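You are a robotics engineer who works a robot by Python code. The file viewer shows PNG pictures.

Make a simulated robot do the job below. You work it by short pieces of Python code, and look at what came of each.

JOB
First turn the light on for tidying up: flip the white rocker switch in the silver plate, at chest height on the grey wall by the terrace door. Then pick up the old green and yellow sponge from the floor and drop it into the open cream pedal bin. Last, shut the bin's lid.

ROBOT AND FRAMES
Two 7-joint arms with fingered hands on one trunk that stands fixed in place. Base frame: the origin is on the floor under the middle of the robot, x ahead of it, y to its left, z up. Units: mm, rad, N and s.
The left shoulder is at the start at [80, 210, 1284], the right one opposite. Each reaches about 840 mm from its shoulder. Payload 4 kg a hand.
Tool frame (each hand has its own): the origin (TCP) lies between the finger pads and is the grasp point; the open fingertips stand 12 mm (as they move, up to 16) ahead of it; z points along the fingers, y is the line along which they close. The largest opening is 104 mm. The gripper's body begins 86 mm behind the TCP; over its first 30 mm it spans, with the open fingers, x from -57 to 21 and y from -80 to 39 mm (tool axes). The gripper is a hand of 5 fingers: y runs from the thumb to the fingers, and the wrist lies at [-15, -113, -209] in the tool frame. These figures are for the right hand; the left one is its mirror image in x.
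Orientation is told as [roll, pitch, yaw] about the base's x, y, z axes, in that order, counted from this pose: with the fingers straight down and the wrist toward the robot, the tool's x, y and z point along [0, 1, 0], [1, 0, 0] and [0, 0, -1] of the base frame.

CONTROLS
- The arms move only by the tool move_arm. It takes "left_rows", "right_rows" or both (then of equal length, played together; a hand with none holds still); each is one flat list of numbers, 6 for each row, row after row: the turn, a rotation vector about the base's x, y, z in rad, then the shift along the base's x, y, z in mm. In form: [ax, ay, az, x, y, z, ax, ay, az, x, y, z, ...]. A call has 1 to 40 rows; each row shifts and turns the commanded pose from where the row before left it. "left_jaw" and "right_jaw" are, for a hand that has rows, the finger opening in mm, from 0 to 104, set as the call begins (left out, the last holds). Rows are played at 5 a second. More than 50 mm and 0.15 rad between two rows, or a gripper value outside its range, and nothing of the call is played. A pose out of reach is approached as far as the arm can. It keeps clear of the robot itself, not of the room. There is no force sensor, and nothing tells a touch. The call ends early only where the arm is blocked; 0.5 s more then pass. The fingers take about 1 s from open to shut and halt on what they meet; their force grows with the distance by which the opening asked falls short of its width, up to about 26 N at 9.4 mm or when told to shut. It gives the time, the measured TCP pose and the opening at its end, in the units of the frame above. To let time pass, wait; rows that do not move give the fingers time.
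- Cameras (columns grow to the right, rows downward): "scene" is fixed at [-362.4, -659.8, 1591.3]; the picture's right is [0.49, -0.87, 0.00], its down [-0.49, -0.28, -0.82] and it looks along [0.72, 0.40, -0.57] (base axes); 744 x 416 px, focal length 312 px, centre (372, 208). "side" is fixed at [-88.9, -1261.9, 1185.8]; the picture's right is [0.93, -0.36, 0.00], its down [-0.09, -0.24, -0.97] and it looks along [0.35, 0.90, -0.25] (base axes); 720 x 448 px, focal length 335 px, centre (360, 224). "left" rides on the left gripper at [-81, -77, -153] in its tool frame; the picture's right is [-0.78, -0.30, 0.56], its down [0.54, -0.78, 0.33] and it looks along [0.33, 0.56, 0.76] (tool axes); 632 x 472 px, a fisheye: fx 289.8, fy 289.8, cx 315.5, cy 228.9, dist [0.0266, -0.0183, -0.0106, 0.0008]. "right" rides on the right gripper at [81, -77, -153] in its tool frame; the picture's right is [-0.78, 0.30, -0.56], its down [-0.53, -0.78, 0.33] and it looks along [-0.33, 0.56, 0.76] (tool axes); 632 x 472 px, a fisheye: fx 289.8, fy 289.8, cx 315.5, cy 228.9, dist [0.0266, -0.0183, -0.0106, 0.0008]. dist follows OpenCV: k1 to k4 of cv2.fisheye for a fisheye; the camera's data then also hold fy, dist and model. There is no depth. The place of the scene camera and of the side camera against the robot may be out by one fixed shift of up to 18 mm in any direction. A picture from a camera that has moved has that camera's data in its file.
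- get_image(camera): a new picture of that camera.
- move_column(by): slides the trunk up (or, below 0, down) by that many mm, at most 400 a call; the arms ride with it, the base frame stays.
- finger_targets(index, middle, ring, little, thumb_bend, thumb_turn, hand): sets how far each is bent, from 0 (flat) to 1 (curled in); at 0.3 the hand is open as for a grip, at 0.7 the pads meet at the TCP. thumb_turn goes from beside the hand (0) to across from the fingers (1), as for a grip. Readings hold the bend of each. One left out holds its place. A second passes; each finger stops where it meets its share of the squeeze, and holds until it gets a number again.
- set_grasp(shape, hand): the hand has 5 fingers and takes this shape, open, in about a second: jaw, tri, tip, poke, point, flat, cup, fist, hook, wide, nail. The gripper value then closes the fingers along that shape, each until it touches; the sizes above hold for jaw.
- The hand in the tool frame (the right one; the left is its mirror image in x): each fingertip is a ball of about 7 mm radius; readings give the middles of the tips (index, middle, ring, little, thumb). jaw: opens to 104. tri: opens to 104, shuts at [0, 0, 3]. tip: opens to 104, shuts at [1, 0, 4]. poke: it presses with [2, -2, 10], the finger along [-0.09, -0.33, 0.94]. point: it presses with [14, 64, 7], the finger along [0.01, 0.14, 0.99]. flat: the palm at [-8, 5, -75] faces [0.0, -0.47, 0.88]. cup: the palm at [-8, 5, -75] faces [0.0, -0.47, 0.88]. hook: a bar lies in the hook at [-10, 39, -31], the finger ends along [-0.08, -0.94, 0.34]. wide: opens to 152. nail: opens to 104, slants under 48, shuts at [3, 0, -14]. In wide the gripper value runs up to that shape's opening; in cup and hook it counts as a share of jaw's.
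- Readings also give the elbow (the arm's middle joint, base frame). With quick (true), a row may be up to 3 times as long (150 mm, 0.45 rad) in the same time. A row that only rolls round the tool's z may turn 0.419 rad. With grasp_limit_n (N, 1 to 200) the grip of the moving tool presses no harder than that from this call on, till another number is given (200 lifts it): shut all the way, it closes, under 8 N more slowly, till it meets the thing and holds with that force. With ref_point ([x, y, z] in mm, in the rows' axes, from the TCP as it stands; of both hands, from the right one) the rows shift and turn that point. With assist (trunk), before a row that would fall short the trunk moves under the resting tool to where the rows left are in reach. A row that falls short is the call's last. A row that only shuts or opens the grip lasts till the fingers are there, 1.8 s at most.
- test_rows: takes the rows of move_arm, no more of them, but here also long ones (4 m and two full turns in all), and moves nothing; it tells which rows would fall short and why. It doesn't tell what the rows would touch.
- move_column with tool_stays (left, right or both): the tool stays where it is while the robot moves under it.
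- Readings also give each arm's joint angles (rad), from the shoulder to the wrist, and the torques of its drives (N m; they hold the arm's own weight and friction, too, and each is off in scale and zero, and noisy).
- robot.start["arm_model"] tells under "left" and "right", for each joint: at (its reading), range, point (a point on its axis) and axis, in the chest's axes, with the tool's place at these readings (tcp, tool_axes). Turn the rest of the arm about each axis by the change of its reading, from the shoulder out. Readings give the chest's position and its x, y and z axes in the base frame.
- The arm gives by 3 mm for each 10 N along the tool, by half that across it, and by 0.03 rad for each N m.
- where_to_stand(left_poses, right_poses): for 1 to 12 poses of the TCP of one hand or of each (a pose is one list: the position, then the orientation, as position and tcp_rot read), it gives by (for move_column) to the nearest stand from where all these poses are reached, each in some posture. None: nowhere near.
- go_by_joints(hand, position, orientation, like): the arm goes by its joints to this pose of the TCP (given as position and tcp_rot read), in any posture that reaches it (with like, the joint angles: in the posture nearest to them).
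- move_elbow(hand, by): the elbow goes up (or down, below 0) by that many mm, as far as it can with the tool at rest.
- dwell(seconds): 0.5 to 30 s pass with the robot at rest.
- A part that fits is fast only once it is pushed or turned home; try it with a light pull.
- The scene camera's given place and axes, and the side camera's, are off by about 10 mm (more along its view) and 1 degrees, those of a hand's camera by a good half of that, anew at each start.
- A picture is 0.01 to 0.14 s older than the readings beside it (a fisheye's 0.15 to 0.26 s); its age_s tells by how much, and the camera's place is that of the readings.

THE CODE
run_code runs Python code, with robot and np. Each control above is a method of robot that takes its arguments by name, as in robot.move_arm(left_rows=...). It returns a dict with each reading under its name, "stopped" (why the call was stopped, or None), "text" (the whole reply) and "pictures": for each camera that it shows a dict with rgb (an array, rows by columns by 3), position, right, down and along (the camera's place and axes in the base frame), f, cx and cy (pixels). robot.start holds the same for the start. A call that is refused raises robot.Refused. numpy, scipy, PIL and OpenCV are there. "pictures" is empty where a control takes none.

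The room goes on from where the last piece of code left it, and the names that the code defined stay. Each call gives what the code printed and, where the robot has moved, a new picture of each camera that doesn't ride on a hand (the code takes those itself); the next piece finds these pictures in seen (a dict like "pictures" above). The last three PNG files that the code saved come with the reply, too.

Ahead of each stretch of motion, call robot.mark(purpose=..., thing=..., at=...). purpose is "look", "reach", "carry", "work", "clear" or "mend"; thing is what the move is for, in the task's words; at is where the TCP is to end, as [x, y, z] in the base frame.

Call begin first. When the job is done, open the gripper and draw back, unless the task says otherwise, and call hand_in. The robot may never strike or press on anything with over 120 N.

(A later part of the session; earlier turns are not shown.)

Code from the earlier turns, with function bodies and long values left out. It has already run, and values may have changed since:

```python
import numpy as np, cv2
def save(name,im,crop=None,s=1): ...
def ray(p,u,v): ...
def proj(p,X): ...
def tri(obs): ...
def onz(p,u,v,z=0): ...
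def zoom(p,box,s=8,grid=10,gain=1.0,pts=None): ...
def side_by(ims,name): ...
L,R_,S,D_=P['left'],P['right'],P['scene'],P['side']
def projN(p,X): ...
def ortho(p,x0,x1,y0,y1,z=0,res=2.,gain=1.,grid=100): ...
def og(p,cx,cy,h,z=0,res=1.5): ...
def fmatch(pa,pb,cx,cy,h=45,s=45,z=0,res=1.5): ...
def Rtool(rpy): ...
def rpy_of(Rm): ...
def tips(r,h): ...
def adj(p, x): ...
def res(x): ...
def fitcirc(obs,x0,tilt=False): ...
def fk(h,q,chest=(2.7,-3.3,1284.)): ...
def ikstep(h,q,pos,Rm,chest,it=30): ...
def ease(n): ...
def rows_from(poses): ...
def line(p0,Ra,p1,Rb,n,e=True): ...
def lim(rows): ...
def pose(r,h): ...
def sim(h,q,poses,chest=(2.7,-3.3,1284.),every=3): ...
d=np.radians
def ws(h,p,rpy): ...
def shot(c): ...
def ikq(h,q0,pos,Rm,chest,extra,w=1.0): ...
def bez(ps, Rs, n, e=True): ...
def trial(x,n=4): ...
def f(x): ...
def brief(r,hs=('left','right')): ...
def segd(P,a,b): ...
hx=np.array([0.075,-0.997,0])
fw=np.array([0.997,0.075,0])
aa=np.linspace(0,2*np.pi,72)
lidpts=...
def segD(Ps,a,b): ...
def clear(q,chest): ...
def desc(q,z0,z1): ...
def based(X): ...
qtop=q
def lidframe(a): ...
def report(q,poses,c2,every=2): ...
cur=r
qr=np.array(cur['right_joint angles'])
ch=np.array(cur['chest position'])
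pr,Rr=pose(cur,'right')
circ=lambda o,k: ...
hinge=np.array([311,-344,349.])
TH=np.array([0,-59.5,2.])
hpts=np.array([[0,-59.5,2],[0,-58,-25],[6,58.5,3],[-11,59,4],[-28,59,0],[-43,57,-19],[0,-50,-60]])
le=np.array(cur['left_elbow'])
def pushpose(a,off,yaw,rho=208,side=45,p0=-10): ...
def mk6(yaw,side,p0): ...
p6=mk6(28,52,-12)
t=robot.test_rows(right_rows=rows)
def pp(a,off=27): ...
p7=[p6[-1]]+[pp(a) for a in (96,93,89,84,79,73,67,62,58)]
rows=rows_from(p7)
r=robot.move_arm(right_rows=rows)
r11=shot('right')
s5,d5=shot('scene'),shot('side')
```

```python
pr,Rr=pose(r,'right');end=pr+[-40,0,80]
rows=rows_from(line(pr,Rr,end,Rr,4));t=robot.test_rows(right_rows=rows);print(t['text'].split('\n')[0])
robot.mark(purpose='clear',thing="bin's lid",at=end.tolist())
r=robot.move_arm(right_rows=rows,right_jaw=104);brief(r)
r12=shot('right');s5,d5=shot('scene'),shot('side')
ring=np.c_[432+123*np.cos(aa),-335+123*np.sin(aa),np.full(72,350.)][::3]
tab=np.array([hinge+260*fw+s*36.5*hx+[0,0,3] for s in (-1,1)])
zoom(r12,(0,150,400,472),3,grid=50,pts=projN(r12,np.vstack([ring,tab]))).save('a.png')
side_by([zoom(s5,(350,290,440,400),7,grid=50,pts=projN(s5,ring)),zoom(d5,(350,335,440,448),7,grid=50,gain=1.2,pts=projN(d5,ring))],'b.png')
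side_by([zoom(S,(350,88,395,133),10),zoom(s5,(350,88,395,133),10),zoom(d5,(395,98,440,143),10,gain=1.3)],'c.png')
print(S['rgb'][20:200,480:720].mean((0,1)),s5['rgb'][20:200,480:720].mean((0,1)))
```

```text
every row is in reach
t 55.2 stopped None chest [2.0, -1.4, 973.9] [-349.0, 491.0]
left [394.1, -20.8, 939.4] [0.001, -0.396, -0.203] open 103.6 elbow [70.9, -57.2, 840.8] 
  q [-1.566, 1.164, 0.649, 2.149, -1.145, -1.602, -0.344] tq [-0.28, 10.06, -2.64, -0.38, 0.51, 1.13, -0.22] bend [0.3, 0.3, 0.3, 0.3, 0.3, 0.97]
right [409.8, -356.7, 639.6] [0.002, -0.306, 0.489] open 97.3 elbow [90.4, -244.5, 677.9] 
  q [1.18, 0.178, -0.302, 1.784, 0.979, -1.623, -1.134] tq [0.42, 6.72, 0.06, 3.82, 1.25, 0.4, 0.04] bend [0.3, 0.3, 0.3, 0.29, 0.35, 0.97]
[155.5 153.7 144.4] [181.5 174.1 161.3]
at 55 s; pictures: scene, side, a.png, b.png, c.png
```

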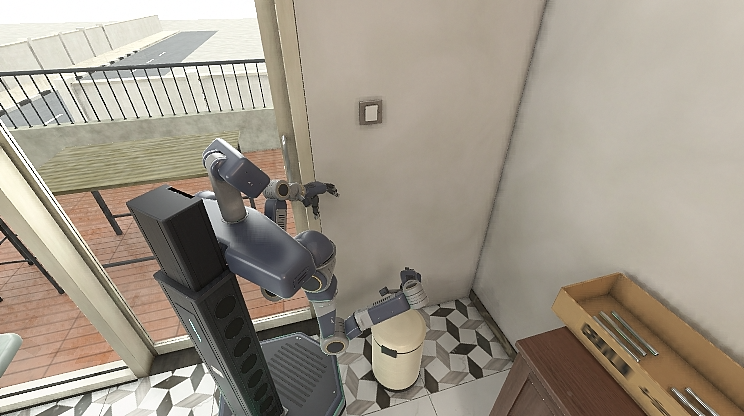

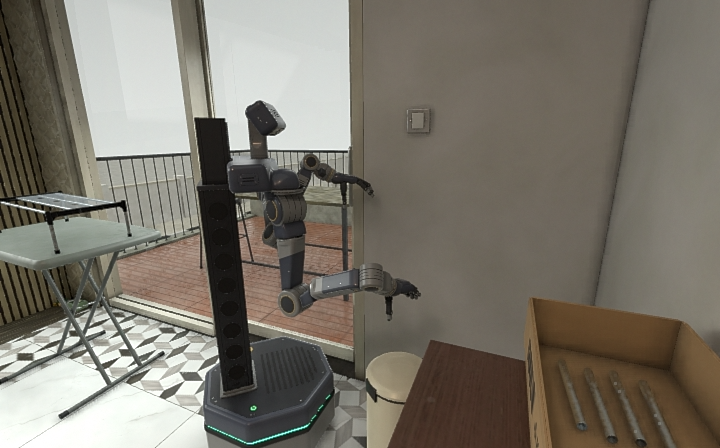

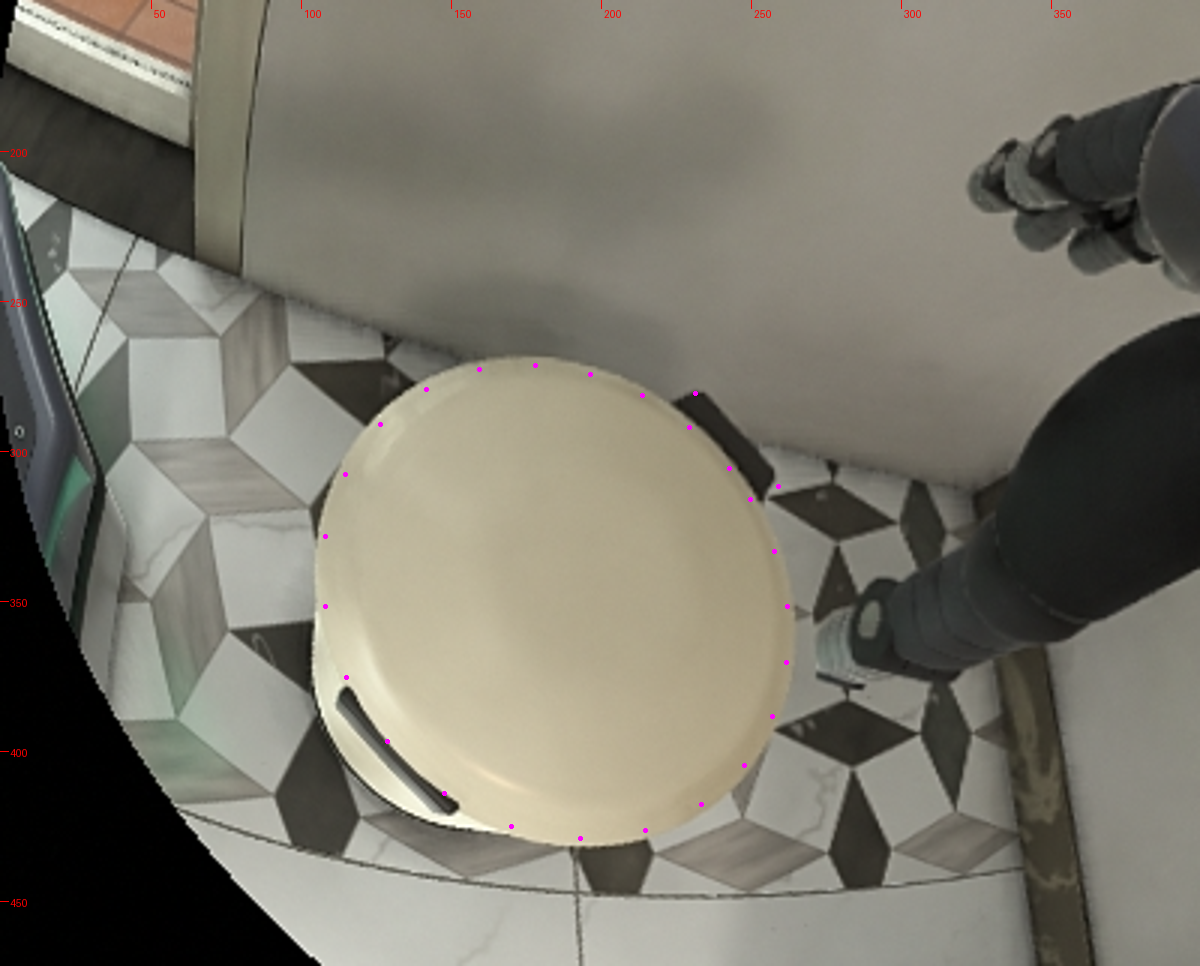

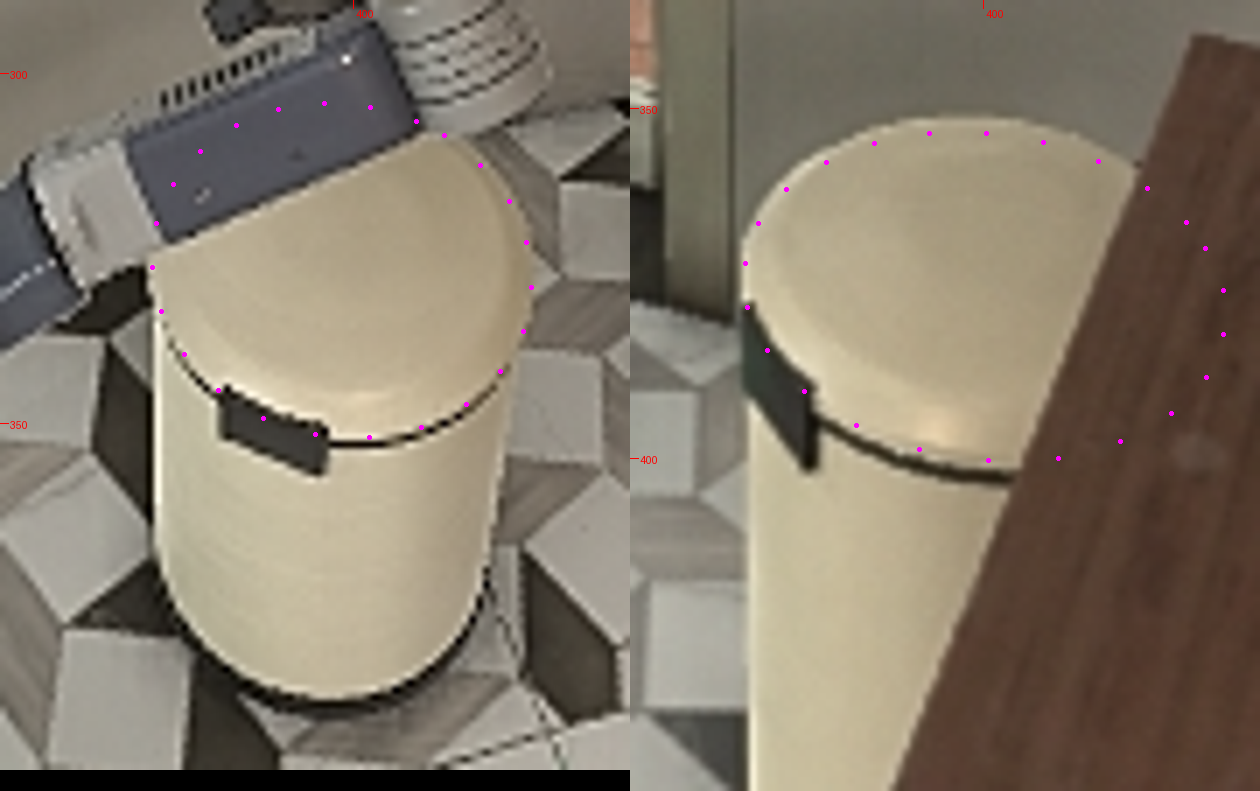

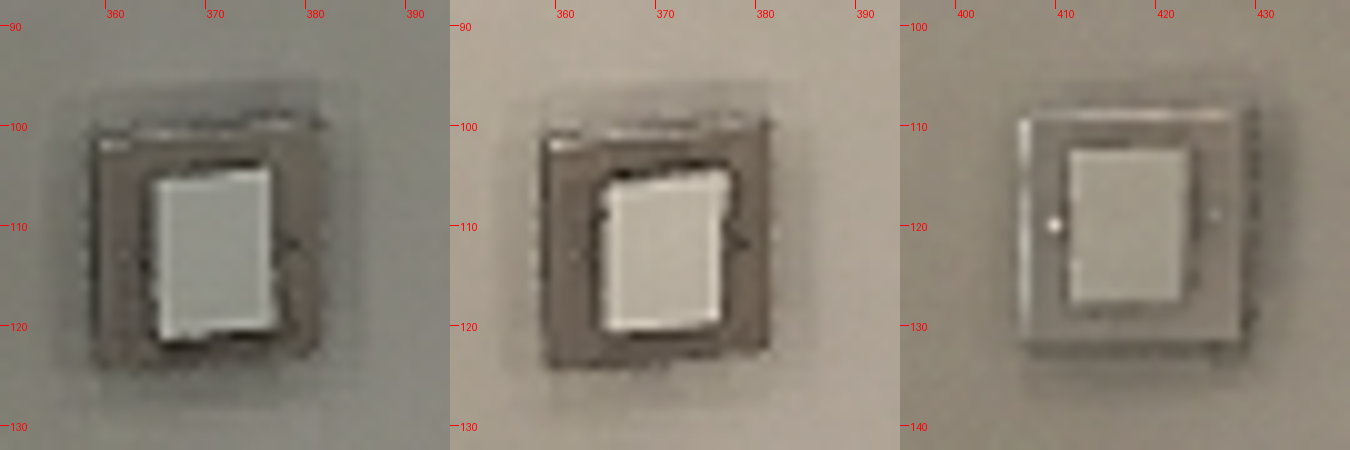

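Request:
hand_in()

```text
Handed in.
```

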